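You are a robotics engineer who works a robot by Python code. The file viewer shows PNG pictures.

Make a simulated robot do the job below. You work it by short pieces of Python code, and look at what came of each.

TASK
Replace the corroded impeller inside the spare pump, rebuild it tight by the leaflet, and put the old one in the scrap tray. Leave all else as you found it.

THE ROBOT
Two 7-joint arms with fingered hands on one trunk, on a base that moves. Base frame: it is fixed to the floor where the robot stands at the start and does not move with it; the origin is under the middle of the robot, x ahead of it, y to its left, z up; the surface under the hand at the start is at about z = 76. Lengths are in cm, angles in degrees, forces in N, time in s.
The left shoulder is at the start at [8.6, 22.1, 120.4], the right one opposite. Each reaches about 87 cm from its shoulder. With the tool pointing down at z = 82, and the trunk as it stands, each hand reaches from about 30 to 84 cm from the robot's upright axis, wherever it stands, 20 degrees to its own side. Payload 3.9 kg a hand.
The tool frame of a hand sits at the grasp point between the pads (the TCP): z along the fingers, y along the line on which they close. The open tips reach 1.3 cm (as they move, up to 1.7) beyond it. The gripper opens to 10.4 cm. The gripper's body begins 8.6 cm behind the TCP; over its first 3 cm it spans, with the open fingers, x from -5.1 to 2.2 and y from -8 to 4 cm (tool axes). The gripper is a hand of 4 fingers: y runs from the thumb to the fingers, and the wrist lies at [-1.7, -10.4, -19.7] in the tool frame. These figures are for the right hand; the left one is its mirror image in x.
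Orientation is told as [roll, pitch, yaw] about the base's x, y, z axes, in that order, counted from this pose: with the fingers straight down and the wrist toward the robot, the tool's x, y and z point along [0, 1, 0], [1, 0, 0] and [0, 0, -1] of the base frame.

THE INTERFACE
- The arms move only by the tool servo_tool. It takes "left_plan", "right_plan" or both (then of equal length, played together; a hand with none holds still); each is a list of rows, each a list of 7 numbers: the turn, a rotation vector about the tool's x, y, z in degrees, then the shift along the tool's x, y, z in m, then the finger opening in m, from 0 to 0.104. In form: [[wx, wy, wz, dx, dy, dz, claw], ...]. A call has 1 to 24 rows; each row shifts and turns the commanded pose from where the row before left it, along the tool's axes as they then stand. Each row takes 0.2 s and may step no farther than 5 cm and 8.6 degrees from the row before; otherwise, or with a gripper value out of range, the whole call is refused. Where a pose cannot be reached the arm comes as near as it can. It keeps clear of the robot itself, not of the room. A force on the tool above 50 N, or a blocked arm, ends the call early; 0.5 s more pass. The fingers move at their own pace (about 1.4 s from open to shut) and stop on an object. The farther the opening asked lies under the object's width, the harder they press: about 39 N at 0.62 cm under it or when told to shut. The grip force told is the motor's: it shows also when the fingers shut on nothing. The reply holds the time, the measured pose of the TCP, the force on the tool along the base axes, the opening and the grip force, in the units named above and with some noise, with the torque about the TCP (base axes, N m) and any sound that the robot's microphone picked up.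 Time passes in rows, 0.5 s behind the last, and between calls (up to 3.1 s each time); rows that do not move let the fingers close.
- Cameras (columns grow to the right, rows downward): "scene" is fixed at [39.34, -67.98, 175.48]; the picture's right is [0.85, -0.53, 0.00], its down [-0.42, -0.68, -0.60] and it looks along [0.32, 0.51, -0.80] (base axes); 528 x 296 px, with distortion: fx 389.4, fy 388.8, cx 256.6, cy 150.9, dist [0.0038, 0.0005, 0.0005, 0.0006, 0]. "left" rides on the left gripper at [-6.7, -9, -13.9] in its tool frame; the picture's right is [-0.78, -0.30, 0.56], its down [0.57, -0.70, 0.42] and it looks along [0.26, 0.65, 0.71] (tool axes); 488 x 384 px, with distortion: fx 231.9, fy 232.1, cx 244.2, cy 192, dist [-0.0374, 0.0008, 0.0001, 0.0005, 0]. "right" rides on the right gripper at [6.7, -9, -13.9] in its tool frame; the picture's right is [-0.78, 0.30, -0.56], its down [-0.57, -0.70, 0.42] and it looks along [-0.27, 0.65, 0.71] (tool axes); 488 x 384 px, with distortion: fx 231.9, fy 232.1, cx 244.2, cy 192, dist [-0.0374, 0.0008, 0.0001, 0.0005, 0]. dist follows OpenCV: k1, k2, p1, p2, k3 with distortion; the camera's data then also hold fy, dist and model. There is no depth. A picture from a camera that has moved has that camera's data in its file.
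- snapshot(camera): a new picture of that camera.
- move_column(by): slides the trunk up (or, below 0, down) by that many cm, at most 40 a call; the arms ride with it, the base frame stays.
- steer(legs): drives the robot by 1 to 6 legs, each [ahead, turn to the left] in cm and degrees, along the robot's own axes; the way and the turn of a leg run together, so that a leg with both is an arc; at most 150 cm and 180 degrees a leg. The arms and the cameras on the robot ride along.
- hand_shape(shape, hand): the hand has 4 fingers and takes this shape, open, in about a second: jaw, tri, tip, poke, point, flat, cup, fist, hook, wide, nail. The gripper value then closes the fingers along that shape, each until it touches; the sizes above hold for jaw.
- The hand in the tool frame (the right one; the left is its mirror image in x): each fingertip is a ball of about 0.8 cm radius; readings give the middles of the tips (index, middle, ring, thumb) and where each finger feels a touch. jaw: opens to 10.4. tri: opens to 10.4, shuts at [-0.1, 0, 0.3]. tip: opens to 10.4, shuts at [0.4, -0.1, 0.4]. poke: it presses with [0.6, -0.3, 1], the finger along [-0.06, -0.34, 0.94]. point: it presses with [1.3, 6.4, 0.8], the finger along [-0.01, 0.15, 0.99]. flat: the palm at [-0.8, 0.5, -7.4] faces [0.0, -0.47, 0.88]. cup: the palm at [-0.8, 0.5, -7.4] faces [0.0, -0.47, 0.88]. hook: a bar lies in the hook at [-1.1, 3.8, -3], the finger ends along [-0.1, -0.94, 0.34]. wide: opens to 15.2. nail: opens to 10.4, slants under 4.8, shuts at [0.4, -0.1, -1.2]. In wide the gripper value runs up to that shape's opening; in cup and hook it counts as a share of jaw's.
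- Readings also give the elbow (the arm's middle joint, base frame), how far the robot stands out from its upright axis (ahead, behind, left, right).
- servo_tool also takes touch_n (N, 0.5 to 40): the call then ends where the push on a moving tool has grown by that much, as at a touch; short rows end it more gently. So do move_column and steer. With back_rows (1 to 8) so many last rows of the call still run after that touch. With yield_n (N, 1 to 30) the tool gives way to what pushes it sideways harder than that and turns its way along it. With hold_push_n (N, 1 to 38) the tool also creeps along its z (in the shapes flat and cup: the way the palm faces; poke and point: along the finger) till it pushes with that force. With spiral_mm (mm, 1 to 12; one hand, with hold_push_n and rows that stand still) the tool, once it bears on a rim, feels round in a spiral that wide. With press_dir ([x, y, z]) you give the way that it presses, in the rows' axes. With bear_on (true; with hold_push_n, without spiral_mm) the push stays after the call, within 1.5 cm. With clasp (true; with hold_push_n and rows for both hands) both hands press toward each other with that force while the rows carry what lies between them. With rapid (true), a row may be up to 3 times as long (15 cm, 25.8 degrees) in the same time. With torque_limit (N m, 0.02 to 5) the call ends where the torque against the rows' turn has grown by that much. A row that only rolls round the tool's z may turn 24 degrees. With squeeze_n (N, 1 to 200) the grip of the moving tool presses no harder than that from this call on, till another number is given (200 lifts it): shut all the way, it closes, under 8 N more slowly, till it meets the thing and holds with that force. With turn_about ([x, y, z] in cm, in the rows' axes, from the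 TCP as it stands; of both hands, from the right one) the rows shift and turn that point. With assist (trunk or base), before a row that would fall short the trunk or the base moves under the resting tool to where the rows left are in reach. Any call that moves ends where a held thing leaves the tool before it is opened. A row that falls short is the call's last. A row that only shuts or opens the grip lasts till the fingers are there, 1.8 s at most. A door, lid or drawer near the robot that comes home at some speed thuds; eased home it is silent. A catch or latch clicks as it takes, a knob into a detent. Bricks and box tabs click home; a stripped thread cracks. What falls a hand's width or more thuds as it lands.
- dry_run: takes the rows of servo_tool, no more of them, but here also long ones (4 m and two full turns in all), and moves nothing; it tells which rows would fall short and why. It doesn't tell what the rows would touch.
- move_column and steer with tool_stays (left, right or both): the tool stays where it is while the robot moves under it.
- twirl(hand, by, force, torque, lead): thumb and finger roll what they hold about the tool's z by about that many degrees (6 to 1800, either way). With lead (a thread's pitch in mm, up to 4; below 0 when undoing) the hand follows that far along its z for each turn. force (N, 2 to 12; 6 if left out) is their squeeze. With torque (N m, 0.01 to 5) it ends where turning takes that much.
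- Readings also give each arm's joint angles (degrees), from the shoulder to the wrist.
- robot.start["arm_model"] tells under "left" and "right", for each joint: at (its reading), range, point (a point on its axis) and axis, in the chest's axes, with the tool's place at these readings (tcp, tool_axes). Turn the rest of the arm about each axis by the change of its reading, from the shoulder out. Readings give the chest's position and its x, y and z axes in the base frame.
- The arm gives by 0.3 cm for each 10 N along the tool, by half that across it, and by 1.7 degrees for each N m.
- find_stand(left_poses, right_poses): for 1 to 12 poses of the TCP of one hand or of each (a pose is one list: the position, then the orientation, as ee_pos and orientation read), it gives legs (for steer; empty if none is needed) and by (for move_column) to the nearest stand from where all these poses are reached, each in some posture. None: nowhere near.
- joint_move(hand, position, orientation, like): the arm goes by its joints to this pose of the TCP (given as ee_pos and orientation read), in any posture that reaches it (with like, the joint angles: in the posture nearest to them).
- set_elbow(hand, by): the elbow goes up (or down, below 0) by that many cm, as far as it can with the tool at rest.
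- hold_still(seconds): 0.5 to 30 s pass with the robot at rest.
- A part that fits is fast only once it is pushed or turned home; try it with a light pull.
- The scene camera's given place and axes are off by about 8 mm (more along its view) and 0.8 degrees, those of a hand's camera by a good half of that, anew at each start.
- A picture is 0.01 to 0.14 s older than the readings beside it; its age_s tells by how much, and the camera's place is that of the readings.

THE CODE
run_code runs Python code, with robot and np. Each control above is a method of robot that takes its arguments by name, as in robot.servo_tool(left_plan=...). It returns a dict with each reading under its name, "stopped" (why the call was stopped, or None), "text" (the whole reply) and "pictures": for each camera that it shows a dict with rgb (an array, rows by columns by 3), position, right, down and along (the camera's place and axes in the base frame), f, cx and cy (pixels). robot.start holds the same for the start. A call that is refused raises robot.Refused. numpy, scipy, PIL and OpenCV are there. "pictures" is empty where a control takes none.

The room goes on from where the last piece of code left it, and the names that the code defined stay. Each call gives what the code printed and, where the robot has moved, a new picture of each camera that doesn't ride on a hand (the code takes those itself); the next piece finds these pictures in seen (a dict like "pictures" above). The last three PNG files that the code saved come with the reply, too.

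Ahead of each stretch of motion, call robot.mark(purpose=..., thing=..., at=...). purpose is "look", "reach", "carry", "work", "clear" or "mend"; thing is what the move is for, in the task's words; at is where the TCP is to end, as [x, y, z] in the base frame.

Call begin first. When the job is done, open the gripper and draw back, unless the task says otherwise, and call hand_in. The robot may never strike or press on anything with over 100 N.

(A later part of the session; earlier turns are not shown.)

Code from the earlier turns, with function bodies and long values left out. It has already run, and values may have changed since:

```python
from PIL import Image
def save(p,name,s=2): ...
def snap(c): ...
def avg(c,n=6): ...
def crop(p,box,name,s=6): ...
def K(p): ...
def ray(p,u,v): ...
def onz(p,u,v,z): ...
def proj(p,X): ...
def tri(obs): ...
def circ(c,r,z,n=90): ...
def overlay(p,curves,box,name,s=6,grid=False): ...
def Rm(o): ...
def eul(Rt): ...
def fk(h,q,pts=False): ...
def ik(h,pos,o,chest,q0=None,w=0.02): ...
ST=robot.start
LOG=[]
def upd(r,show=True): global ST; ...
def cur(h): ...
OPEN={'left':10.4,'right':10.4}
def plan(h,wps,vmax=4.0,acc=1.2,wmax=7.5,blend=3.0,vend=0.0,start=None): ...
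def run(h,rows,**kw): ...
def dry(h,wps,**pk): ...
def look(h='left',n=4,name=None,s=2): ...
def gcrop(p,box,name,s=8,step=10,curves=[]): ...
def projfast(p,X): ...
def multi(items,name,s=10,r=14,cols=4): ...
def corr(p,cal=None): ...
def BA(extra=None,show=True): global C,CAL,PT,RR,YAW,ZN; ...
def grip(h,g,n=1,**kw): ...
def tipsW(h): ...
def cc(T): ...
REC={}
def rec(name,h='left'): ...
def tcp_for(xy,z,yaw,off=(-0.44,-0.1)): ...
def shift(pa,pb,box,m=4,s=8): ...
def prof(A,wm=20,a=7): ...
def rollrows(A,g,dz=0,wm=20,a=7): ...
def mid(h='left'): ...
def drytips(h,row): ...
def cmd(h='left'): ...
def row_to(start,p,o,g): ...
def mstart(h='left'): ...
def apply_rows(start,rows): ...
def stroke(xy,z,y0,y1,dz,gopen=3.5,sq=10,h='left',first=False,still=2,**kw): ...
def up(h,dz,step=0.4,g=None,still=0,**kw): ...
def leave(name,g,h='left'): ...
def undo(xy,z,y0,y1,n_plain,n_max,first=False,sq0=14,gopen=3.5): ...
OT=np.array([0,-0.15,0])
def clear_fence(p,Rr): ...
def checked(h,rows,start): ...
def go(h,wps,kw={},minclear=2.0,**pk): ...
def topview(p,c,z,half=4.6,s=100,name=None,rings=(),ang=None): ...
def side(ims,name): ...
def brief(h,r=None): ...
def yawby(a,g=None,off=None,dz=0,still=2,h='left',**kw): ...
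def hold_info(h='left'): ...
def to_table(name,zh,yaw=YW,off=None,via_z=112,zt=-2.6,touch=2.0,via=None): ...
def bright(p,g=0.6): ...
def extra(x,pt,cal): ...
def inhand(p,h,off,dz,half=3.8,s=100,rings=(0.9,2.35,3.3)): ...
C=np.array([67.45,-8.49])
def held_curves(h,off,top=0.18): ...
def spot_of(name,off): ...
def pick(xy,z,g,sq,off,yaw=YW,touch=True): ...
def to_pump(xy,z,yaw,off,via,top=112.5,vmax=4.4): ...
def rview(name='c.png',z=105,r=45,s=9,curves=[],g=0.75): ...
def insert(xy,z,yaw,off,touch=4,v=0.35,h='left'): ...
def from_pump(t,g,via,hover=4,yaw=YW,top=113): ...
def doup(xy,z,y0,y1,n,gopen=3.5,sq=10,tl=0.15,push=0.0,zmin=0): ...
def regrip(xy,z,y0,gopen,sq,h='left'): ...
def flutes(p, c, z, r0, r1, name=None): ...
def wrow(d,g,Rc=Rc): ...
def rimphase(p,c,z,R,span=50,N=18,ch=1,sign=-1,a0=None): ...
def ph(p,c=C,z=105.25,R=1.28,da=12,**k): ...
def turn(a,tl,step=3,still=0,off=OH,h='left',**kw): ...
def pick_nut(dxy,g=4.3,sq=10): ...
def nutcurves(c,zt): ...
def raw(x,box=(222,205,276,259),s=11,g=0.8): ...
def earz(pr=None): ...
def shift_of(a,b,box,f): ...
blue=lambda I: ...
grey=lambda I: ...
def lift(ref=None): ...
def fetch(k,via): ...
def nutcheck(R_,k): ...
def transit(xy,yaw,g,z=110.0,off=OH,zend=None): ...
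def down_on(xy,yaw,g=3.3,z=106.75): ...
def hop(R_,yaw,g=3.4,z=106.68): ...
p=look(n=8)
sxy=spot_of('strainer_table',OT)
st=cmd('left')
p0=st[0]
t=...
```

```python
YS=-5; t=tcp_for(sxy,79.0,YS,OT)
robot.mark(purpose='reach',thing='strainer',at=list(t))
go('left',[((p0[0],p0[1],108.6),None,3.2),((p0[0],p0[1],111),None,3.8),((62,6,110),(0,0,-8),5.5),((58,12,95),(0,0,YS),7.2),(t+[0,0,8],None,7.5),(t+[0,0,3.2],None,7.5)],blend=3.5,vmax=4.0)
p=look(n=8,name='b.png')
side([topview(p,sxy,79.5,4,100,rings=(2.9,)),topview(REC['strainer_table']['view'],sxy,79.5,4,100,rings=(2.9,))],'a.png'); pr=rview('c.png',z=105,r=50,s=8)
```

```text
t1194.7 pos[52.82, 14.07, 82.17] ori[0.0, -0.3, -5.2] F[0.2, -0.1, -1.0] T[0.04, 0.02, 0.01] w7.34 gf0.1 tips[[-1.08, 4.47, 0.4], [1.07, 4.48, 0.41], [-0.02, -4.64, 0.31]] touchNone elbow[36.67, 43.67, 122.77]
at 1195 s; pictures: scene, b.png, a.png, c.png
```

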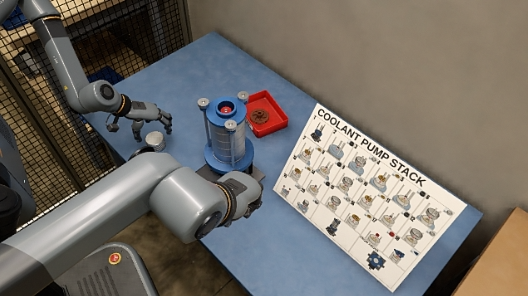

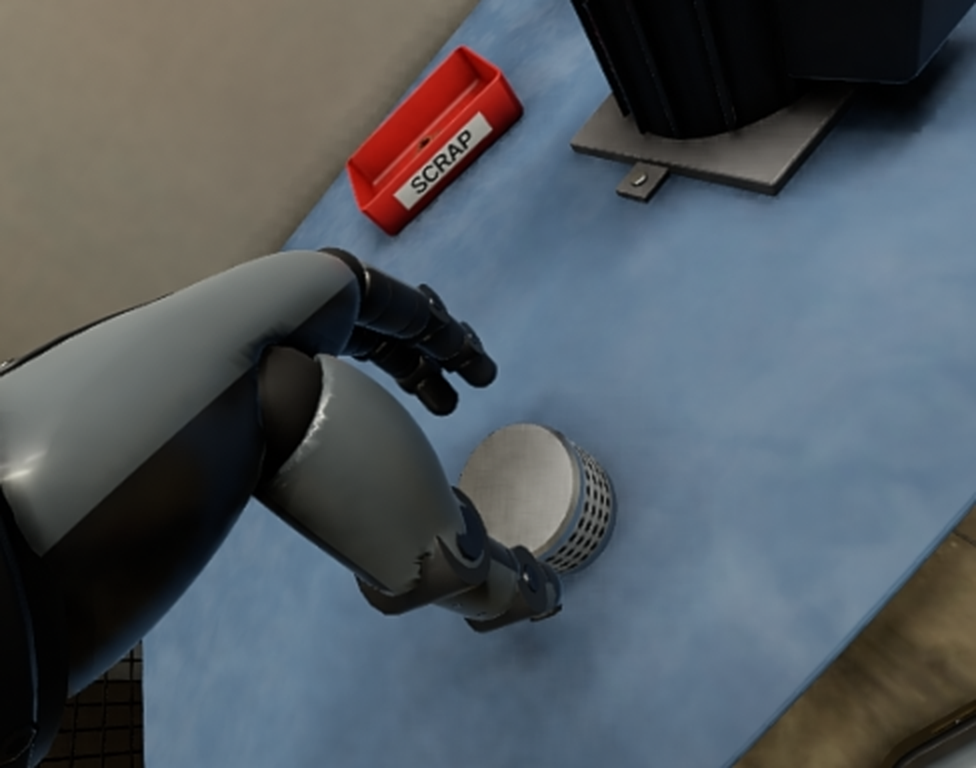

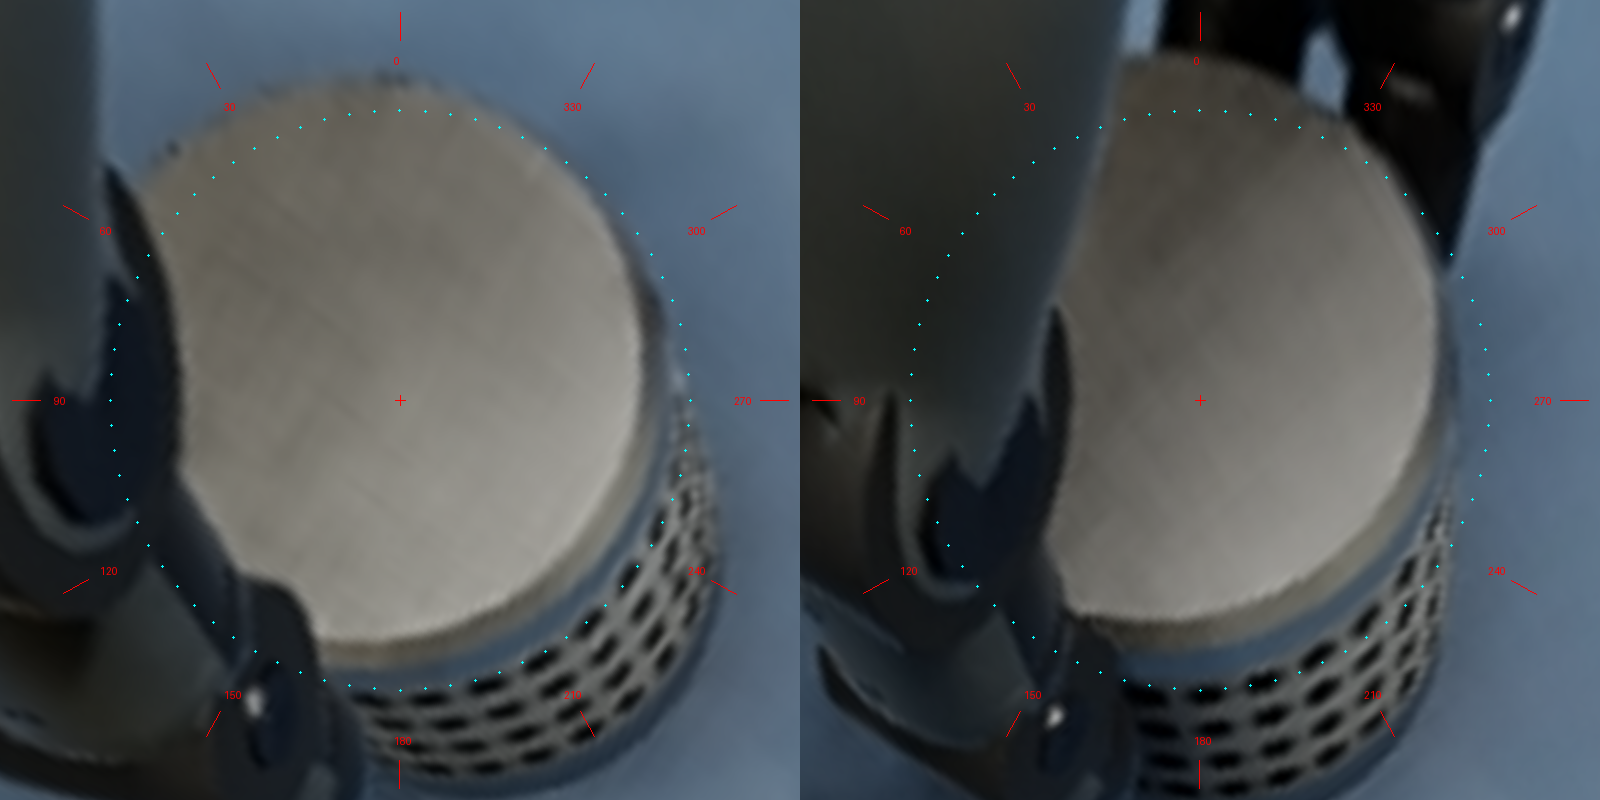

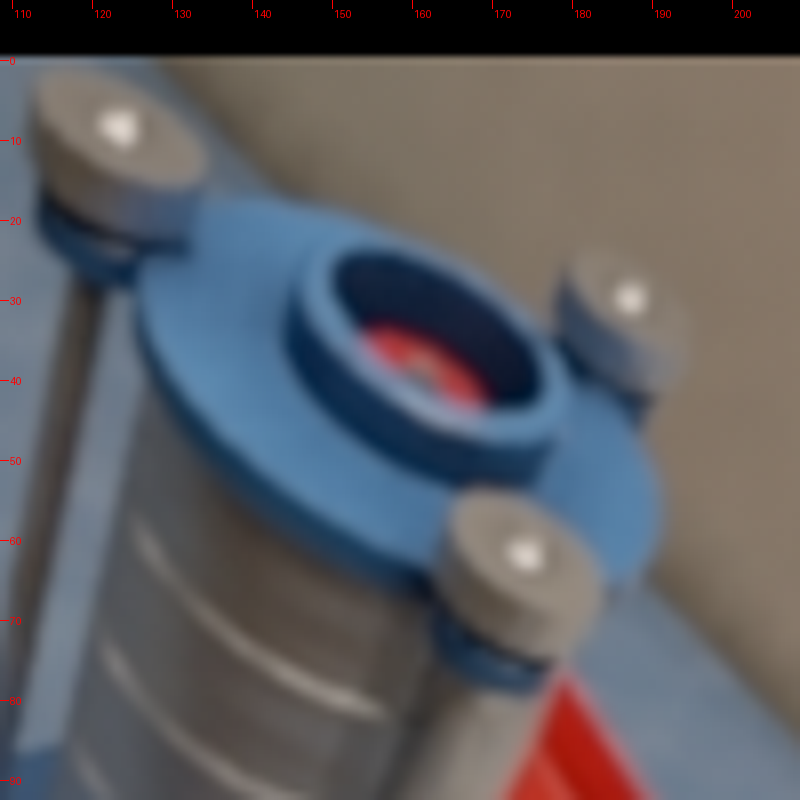

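```python
pick(sxy+[0.1,0.24],79.08,7.5,22,OT,yaw=YS,touch=False); hold_info()
p=look(n=8); rec('str_pick'); zp=cur('left')[0][2]
a=inhand(p,'left',OT,zp-80.0,4,90,rings=(2.75,))
robot.mark(purpose='carry',thing='strainer',at=list(tcp_for(C,108.3,-20,OT)))
t=tcp_for(C,110.3+(zp-79.08),-20,OT); p0=cmd('left')[0]
go('left',[(p0+[0,0,7],None,None),((59,12,96),None,None),((63,8,112.5),(0,0,-12),None),((t[0],t[1],114),(0,0,-20),None),(t,None,None)],blend=3.5,vmax=4.0)
p=look(n=12,name='b.png'); hold_info(); zb=cur('left')[0][2]-(zp-76.0); print(zb)
side([a,topview(p,C,zb+4.0,4,90,rings=(2.75,))],'a.png')
pr=rview('c.png',z=107,r=45,s=9,curves=[circ(C,3.0,zb),circ(C,2.5,106.5)])
```

```text
t1196.0 pos[53.02, 14.4, 79.04] ori[0.1, -0.3, -5.2] F[-0.6, 0.3, 0.4] T[-0.01, -0.01, 0.02] w7.34 gf0.1 tips[[-1.08, 4.47, 0.4], [1.07, 4.48, 0.41], [-0.02, -4.64, 0.31]] touchNone elbow[36.97, 43.65, 120.54]
 t1197.7 pos[53.02, 14.39, 79.05] ori[0.0, -0.3, -5.2] F[0.0, -0.02, 0.21] T[0.01, 0.03, 0.03] w4.89 gf22.4 tips[[-1.05, 3.16, 0.41], [1.1, 3.35, 0.41], [0.07, -3.52, 0.33]] touch[[-0.74, 2.7, 0.37], [1.1, 2.84, 0.36], None, [0.05, -3.02, 0.21]] elbow[36.97, 43.65, 120.54]
   centre [53.01 14.71] 3.48
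 t1201.6 pos[67.63, -8.77, 110.25] ori[0.1, -0.1, -19.8] F[0.4, -0.5, -0.6] T[-0.02, -0.05, 0.02] w4.76 gf21.9 tips[[-1.05, 3.16, 0.41], [1.13, 3.17, 0.36], [0.0, -3.48, 0.3]] touch[[-0.78, 2.66, 0.43], [1.13, 2.81, 0.38], None, [-0.04, -2.98, 0.31]] elbow[42.51, 27.33, 136.62]
   centre [67.59 -8.69] 3.41
107.2
at 1202 s; pictures: scene, b.png, a.png, c.png
```

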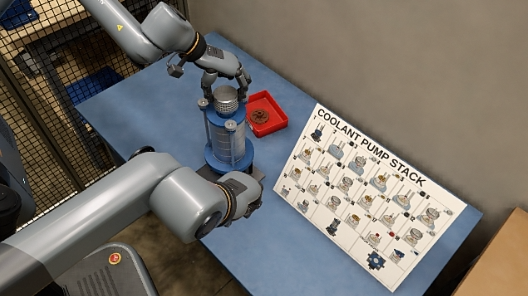

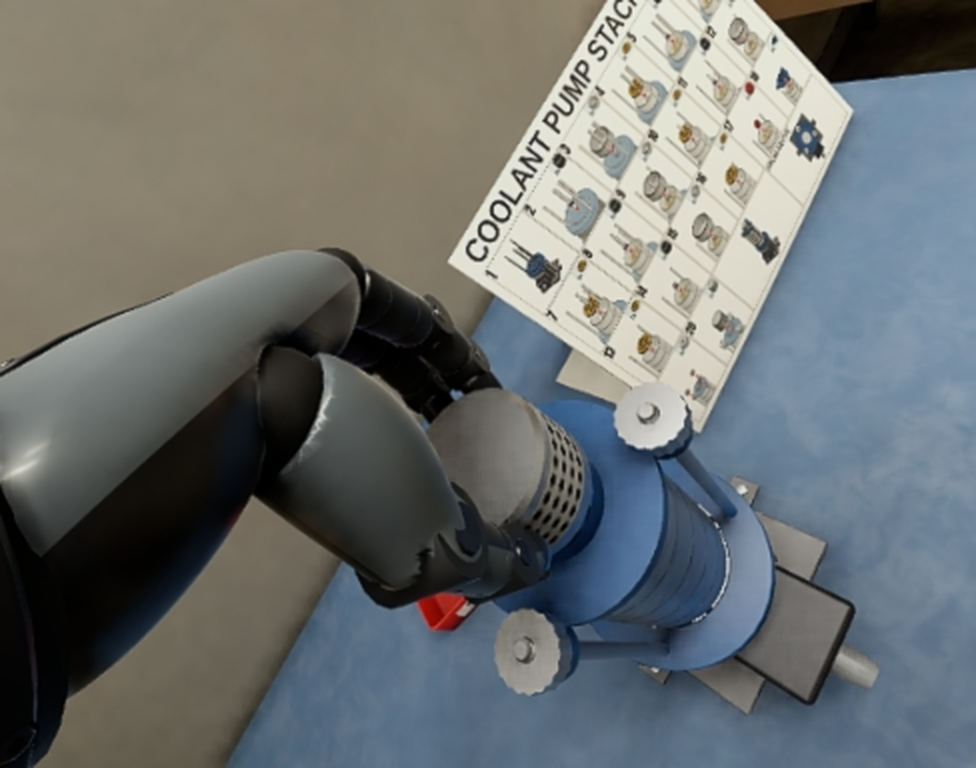

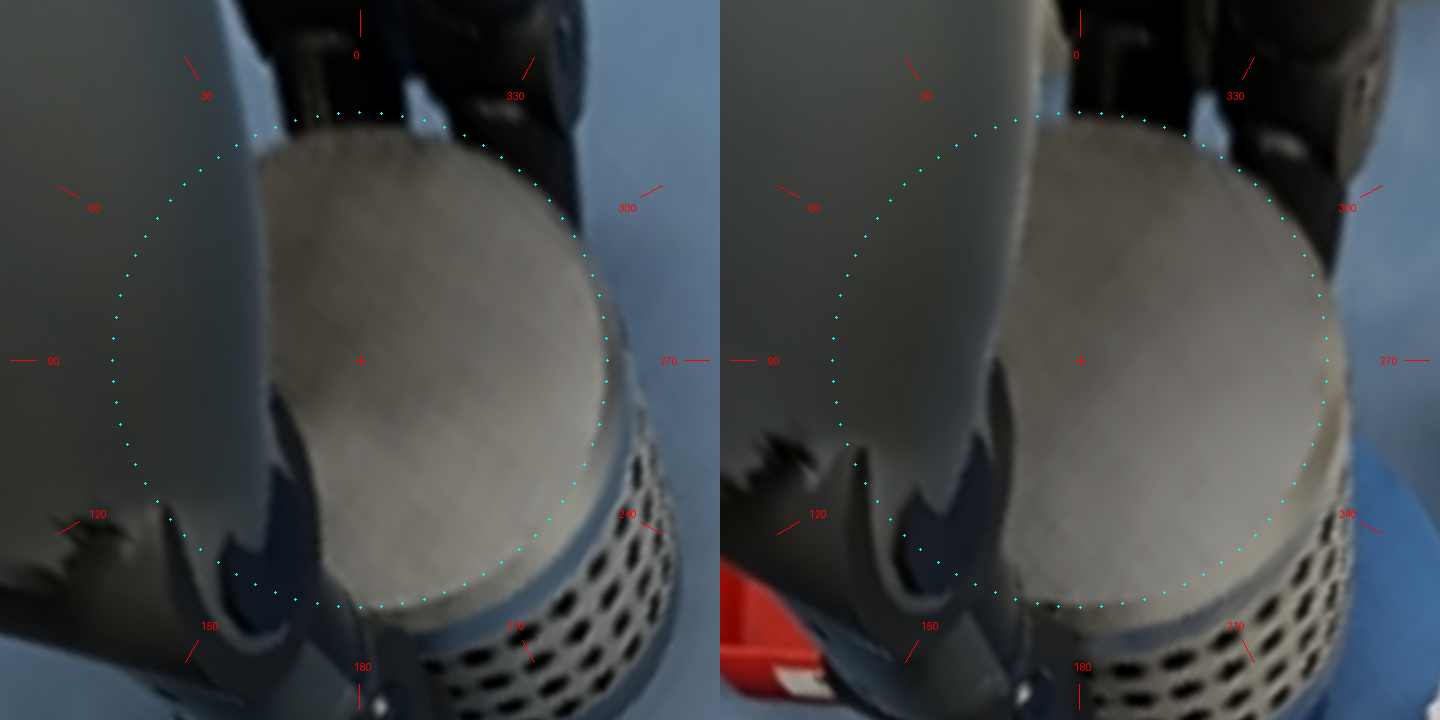

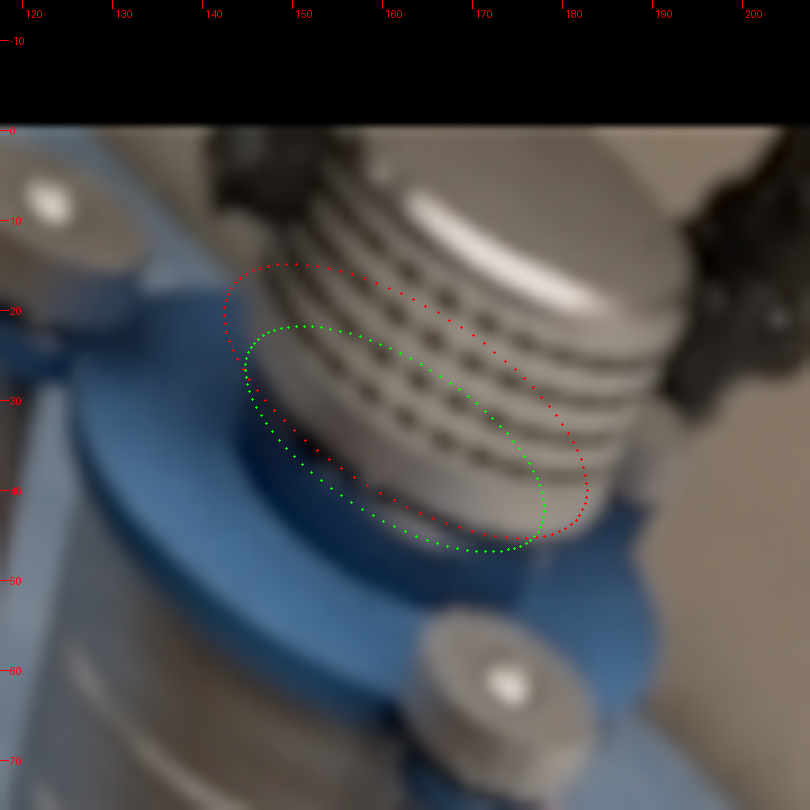

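```python
r=insert(C+np.array([-0.1,0.08]),108.1,-20,OT,touch=6,v=0.25)
p=look(n=12,name='b.png'); hold_info(); zb=cur('left')[0][2]-(zp-76.0); print(zb)
pr=rview('c.png',z=107,r=45,s=9,curves=[circ(C,3.0,zb),circ(C,3.0,105.25)])
```

```text
t1203.7 pos[67.59, -8.5, 108.26] ori[0.1, -0.2, -19.8] F[-0.6, -2.5, 0.8] T[0.03, 0.04, 0.02] w4.78 gf21.8 tips[[-0.99, 3.1, 0.43], [1.13, 3.17, 0.36], [0.21, -3.48, 0.28]] touch[[-0.75, 2.74, 0.42], [1.09, 2.81, 0.46], None, [0.04, -3.05, 0.32]] elbow[42.39, 27.31, 135.9]
  extra {'heard': 'snap'}
   centre [67.57 -8.3 ] 3.39
105.21000000000001
at 1204 s; pictures: scene, b.png, c.png
```

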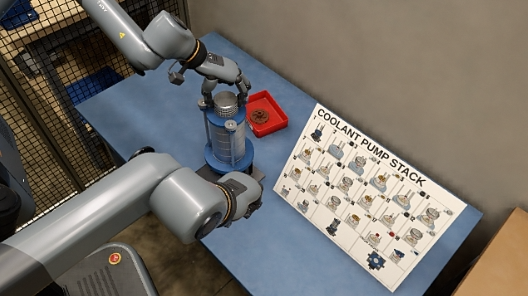

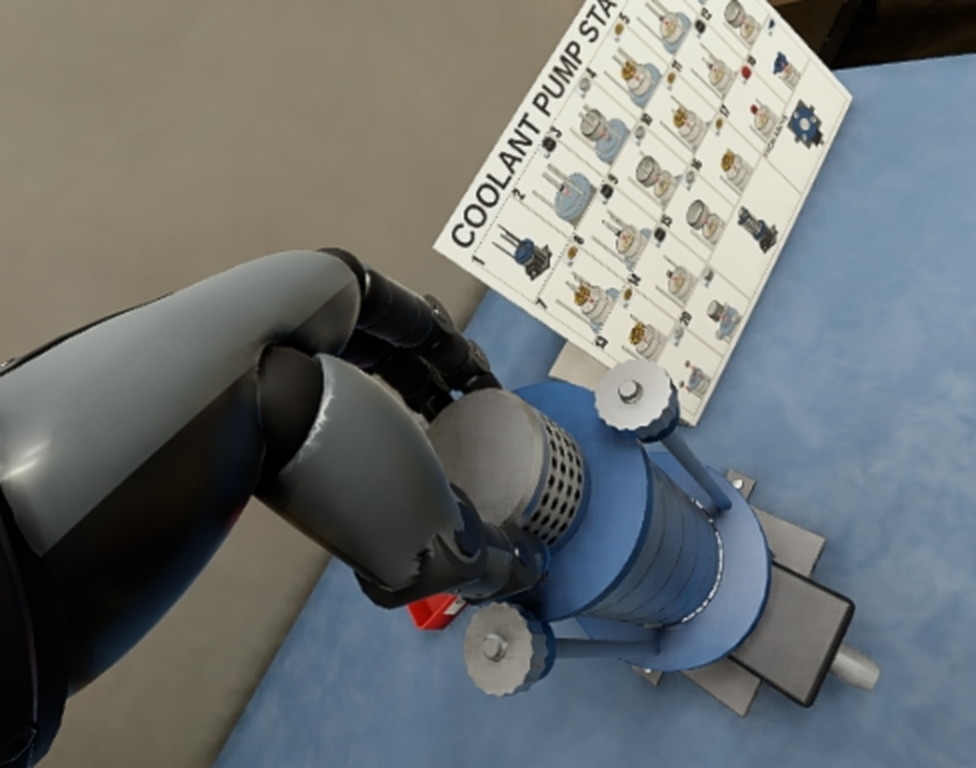

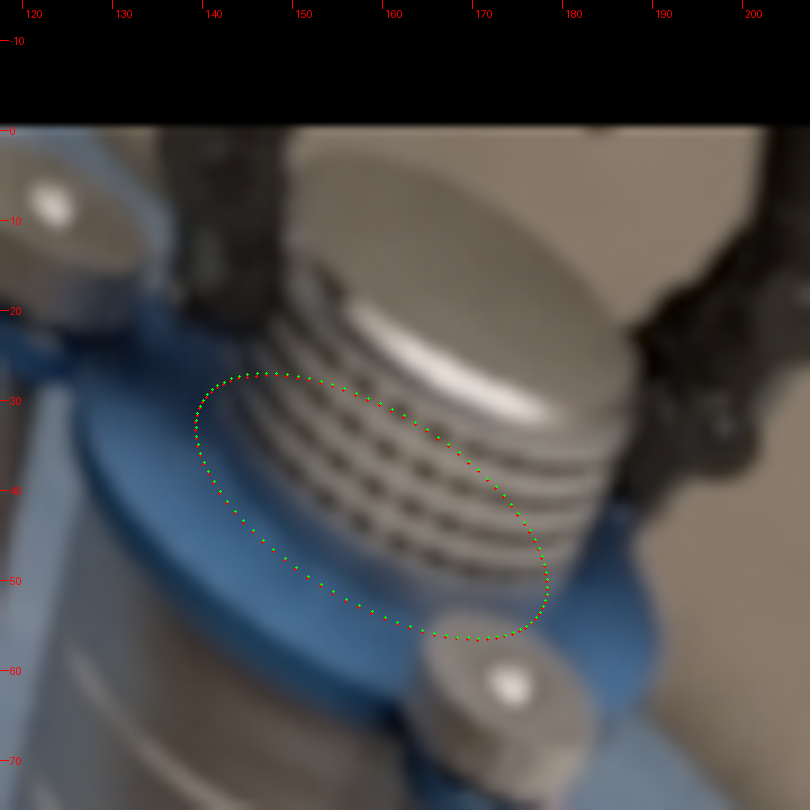

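```python
robot.mark(purpose='work',thing='strainer',at=list(cur('left')[0]))
r=up('left',-0.4,0.08,touch_n=8); print(cmd('left')[0])
r=up('left',0.55,0.055,touch_n=3.5 if ST['left_wrist_force'][2]<1.5 else 3.0+ST['left_wrist_force'][2]); print(cmd('left')[0], r.get('heard'))
p=look(n=12); pr=rview('c.png',z=107,r=45,s=9)
```

```text
t1204.8 pos[67.55, -8.69, 108.21] ori[0.1, -0.4, -19.8] F[0.5, -2.5, 7.7] T[0.02, 0.06, -0.01] w4.77 gf22.1 tips[[-0.99, 3.1, 0.43], [1.13, 3.17, 0.36], [0.21, -3.48, 0.28]] touch[[-0.73, 2.77, 0.36], [1.17, 2.82, 0.47], None, [0.21, -3.05, 0.32]] elbow[42.42, 27.03, 135.9]
[ 67.46488361  -8.48551672 107.71468895]
 t1207.0 pos[67.55, -8.68, 108.25] ori[0.1, -0.2, -19.9] F[-0.1, -3.9, 1.1] T[-0.03, 0.04, -0.02] w4.77 gf22.1 tips[[-1.08, 3.16, 0.4], [1.13, 3.17, 0.36], [0.21, -3.48, 0.28]] touch[[-0.93, 2.68, 0.44], [1.06, 2.86, 0.38], None, [0.11, -2.97, 0.25]] elbow[42.42, 27.03, 135.9]
[ 67.48352033  -8.47202572 108.20725505] None
at 1207 s; pictures: scene, c.png
```

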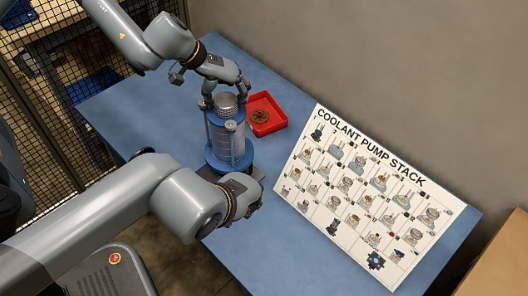

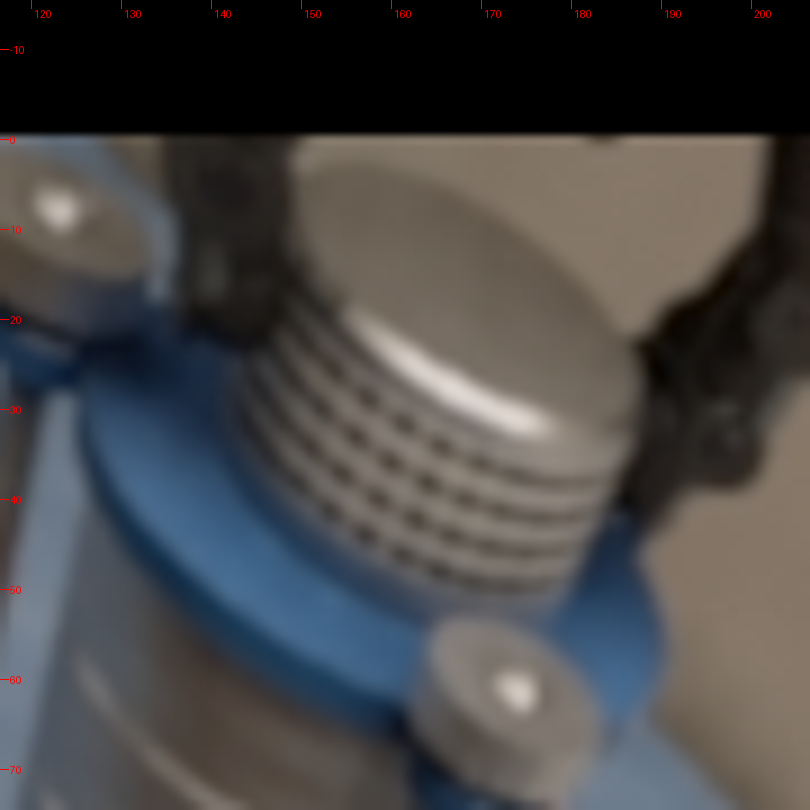

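```python
r=up('left',0.35,0.05,touch_n=4.0); print(cmd('left')[0], r.get('heard'))
p=look(n=12); pr=rview('c.png',z=107,r=45,s=9)
```

```text
t1208.8 pos[67.55, -8.68, 108.26] ori[0.1, 0.0, -20.1] F[0.4, -2.8, -1.1] T[0.04, -0.02, -0.07] w4.74 gf21.4 tips[[-1.08, 3.16, 0.4], [1.13, 3.17, 0.36], [-0.01, -3.49, 0.33]] touch[[-0.79, 2.69, 0.33], [1.16, 2.72, 0.34], None, [0.09, -3.06, 0.3]] elbow[42.42, 27.03, 135.9]
  STOP: stopped in row 6 (left hand): the force on the tool changed by as much as was asked; the commanded pose now li
[ 67.4986381   -8.44511844 108.26925806] None
at 1209 s; pictures: scene, c.png
```

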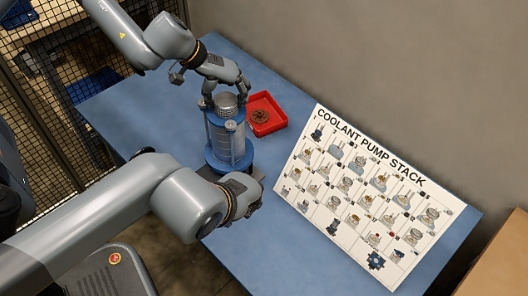

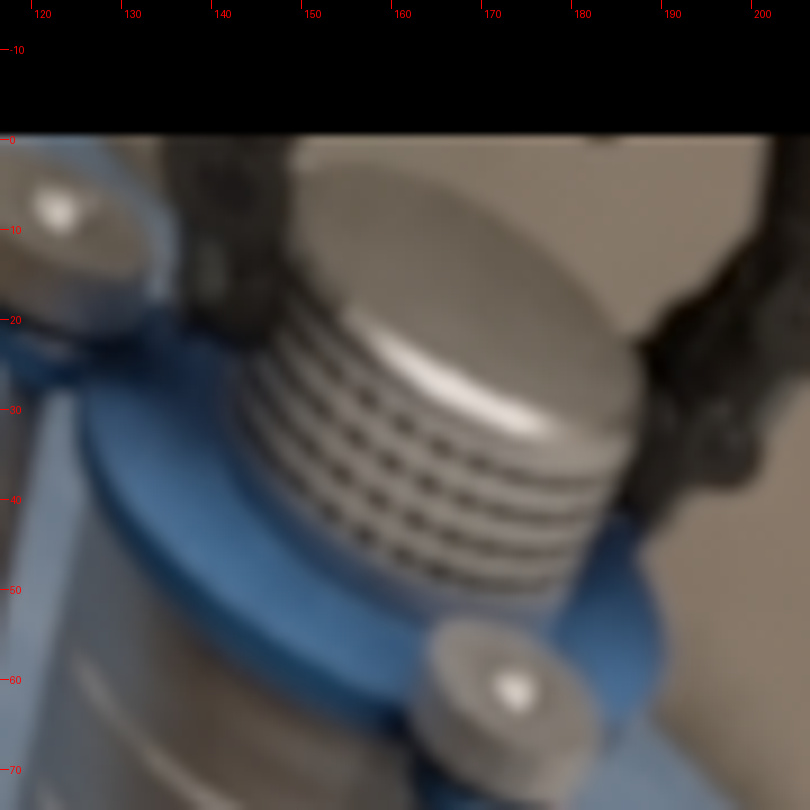

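```python
robot.mark(purpose='clear',thing='strainer',at=[59,6,121])
grip('left',7.2)
st=cmd('left'); p0=st[0]
rows=plan('left',[((p0[0],p0[1],111.5),None,7.2),((p0[0],p0[1],115),None,8.5),((60,8,119),(0,0,-15),10.4)],start=st,blend=2.5,vmax=3.0,acc=0.9)
n=len(rows); rr=[[0,0,0,0,0,0,(1.9+(10.4-1.9)*min(1,(i+1)/(n-1)))/100] for i in range(n)]
print(n,checked('left',rows,st)); d=robot.dry_run(left_plan=rows)['text']; print(d[:200]); assert d.startswith('every') and checked('left',rows,st)>2
r=upd(robot.servo_tool(left_plan=rows,right_plan=rr)); OPEN['left']=OPEN['right']=10.4; brief('left'); brief('right')
p=look(n=8,name='b.png'); pr=avg('right',10); save(pr,'c.png',2)
s=avg('scene',10); save(s,'a.png',3)
```

```text
t1210.2 pos[67.41, -8.48, 108.26] ori[0.1, 0.0, -19.9] F[0.46, -1.3, -0.3] T[-0.01, 0.01, 0.01] w7.36 gf0.0 tips[[-1.09, 4.4, 0.4], [1.17, 4.38, 0.48], [-0.11, -4.54, 0.3]] touchNone elbow[42.59, 27.12, 136.08]
12 9.633235479419753
every row is in reach
left fingertips at the last pose, as now bent (base frame): [[64.0, 5.8, 118.6], [64.5, 7.9, 118.6], [60.1, 11.1, 124.5], [55.7, 9.2, 118.7]]
 t1213.1 pos[59.97, 7.98, 118.95] ori[0.0, -0.1, -14.8] F[-0.1, 0.4, 0.2] T[0.01, 0.0, 0.03] w10.11 gf0.0 tips[[-1.26, 5.86, 0.32], [1.07, 6.02, 0.43], [0.01, -6.02, 0.11]] touchNone elbow[30.72, 41.63, 138.48]
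 t1213.1 pos[53.12, -37.92, 113.0] ori[0.2, 0.0, 25.0] F[0.3, -0.7, -0.2] T[-0.02, -0.01, 0.0] w9.6 gf0.0 tips[[1.2, 5.73, 0.2], [-1.08, 6.02, 0.45], [0.0, -5.88, 0.04]] touchNone elbow[9.42, -45.45, 136.27]
at 1220 s; pictures: scene, b.png, c.png, a.png
```

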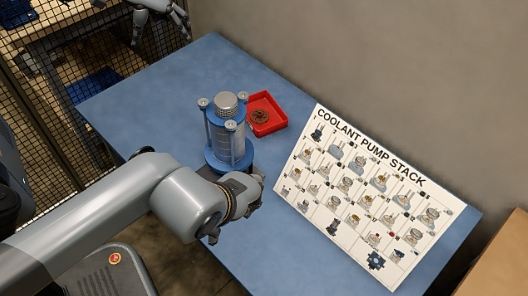

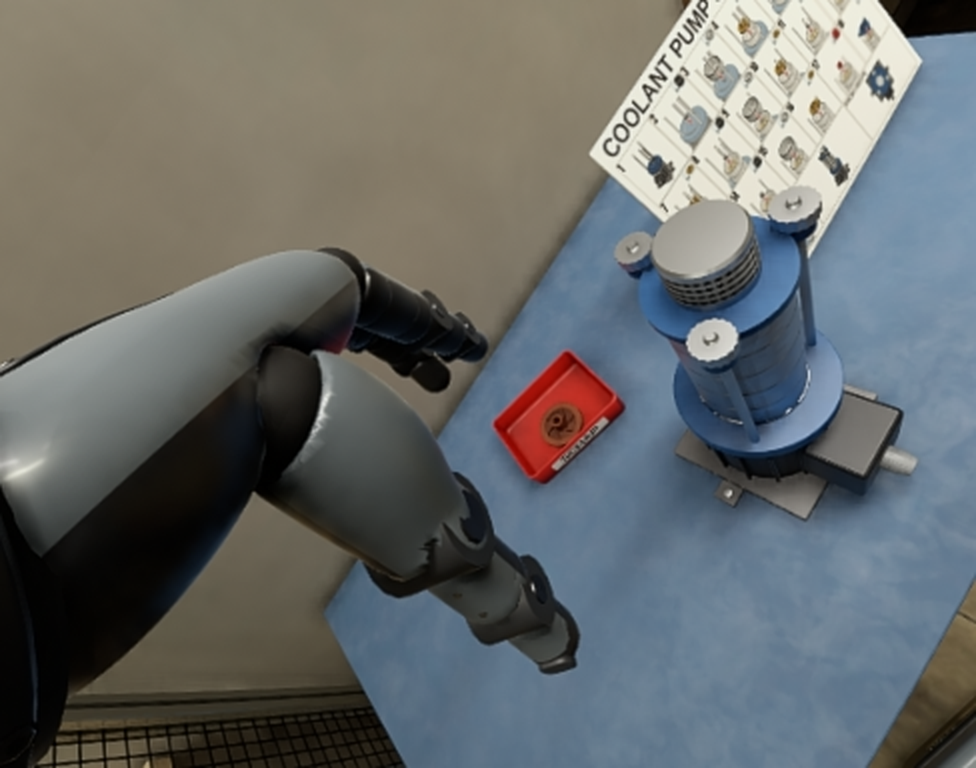

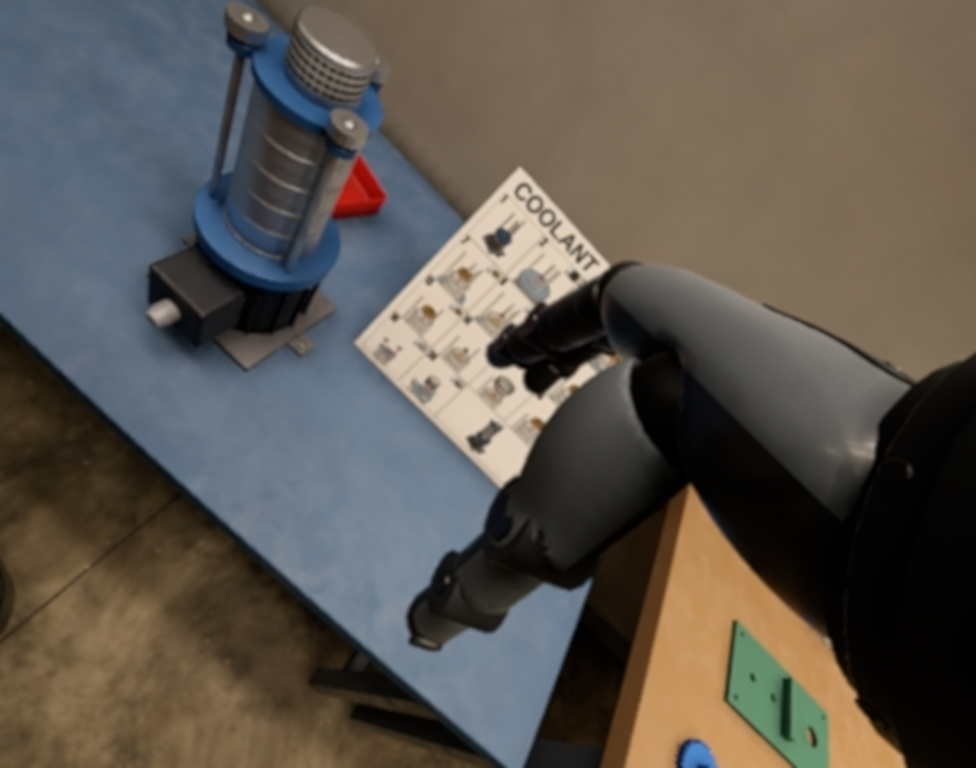

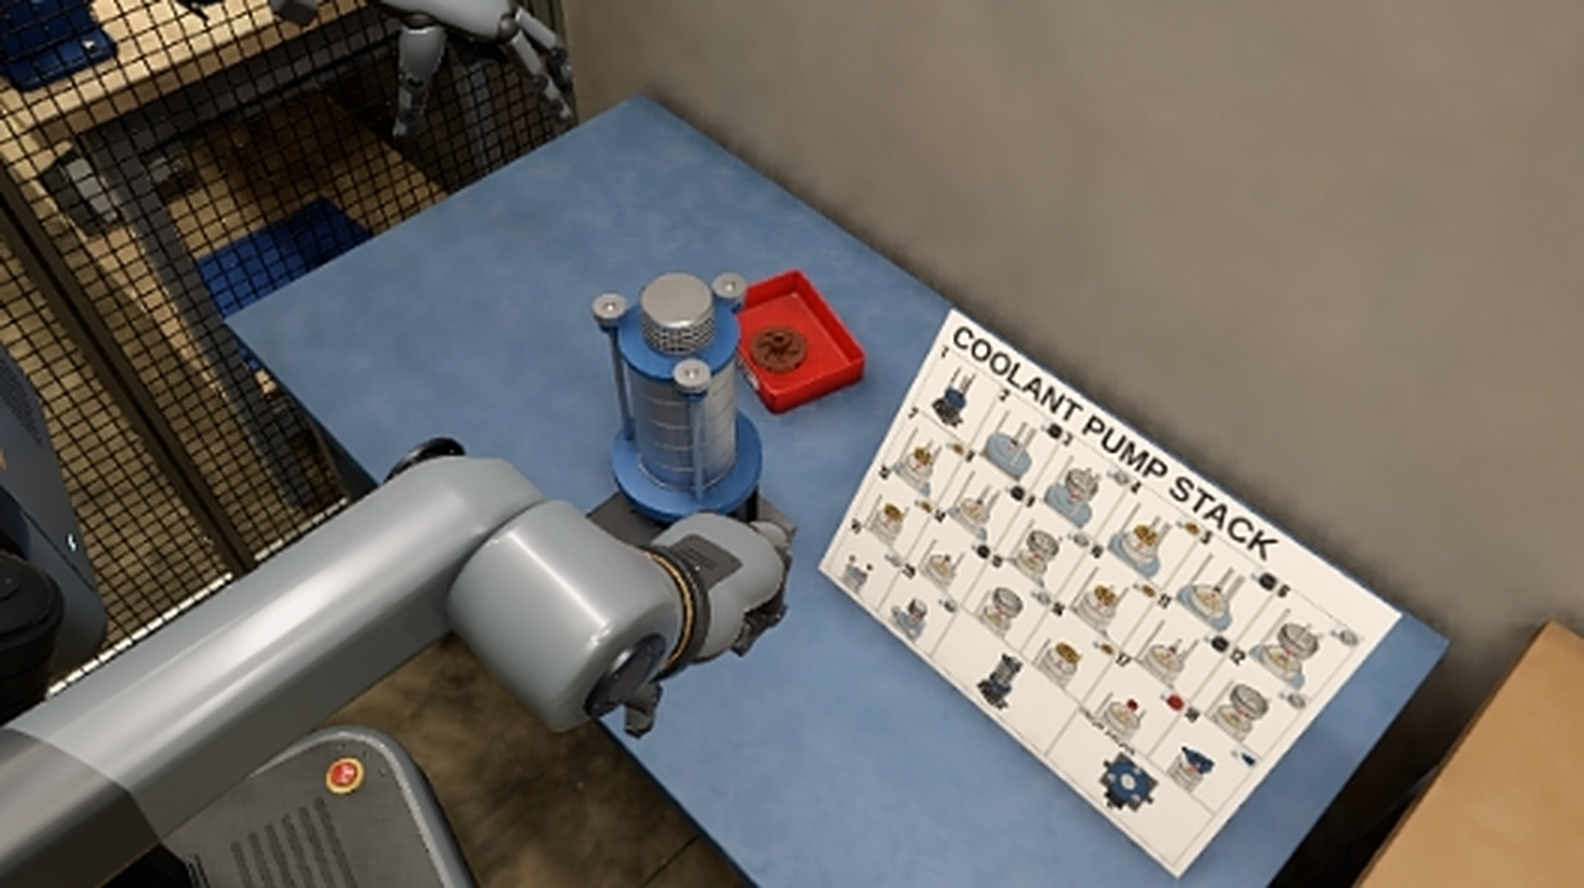

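```python
s0=robot.start['pictures']['scene']
def cr(x,box,k): return Image.fromarray(np.clip(np.array(x['rgb']),0,255).astype(np.uint8)).crop(box).resize(((box[2]-box[0])*k,(box[3]-box[1])*k),Image.BICUBIC)
side([cr(s0,(185,75,300,190),7),cr(s,(185,75,300,190),7)],'a.png')
side([cr(s0,(70,20,490,296),2),cr(s,(70,20,490,296),2)],'b.png')
print([ (r['time'],r.get('heard')) for r in LOG if r.get('heard')])
```

```text
[(11.4, 'pop'), (1203.7, 'snap')]
at 1220 s; pictures: a.png, b.png
```

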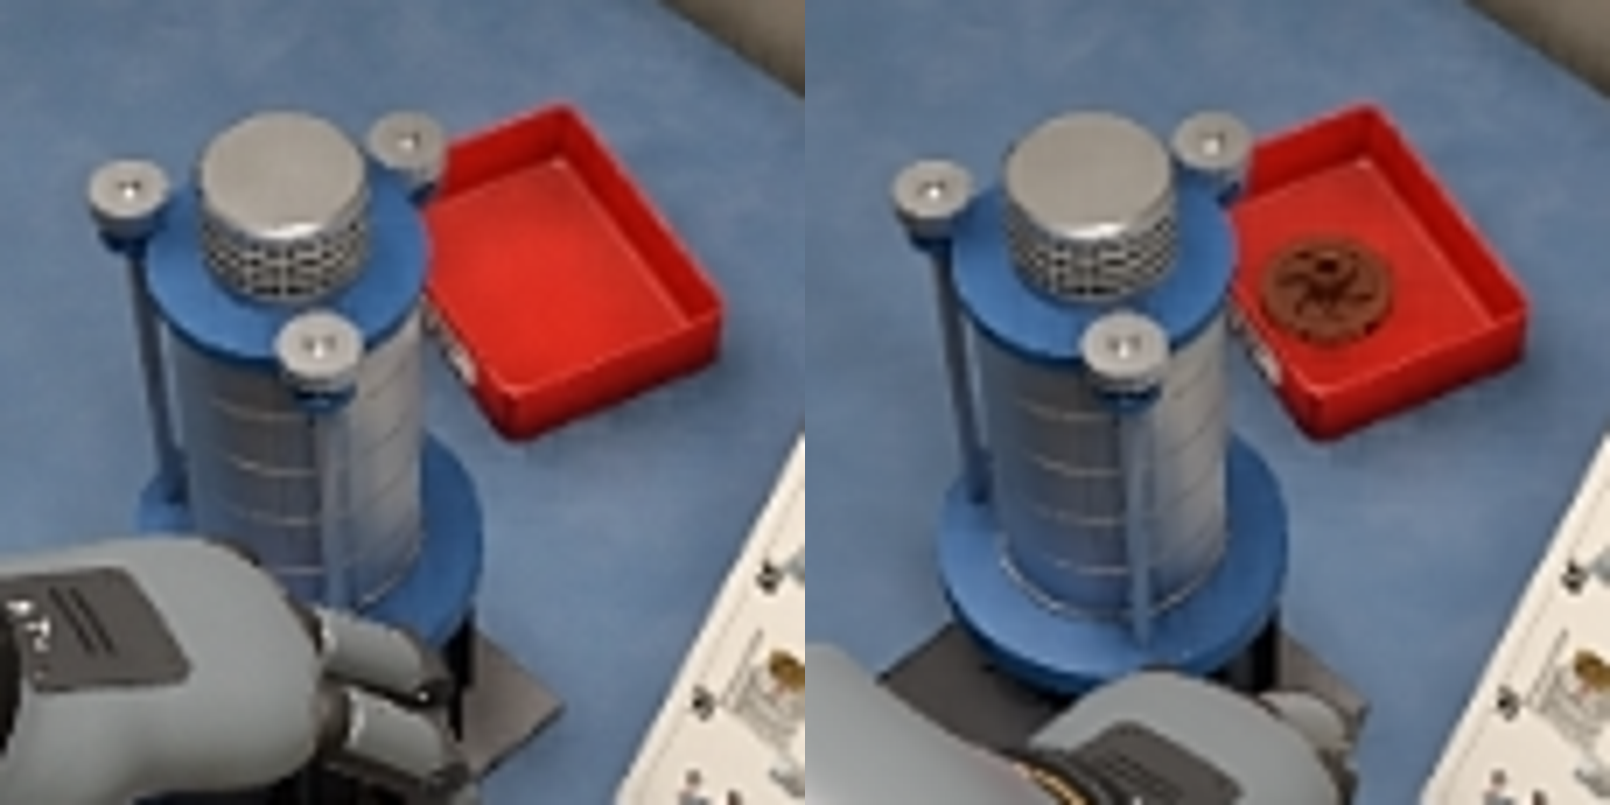

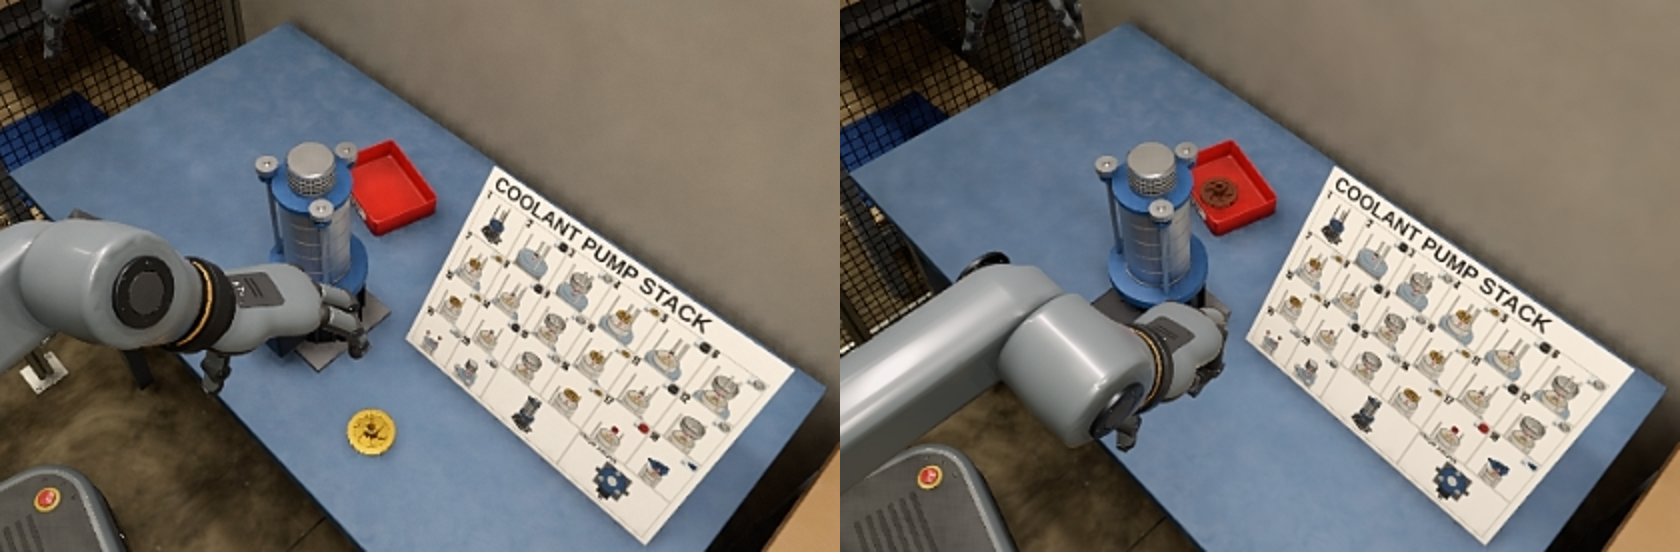

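Request:
hand_in()

```text
Handed in.
```

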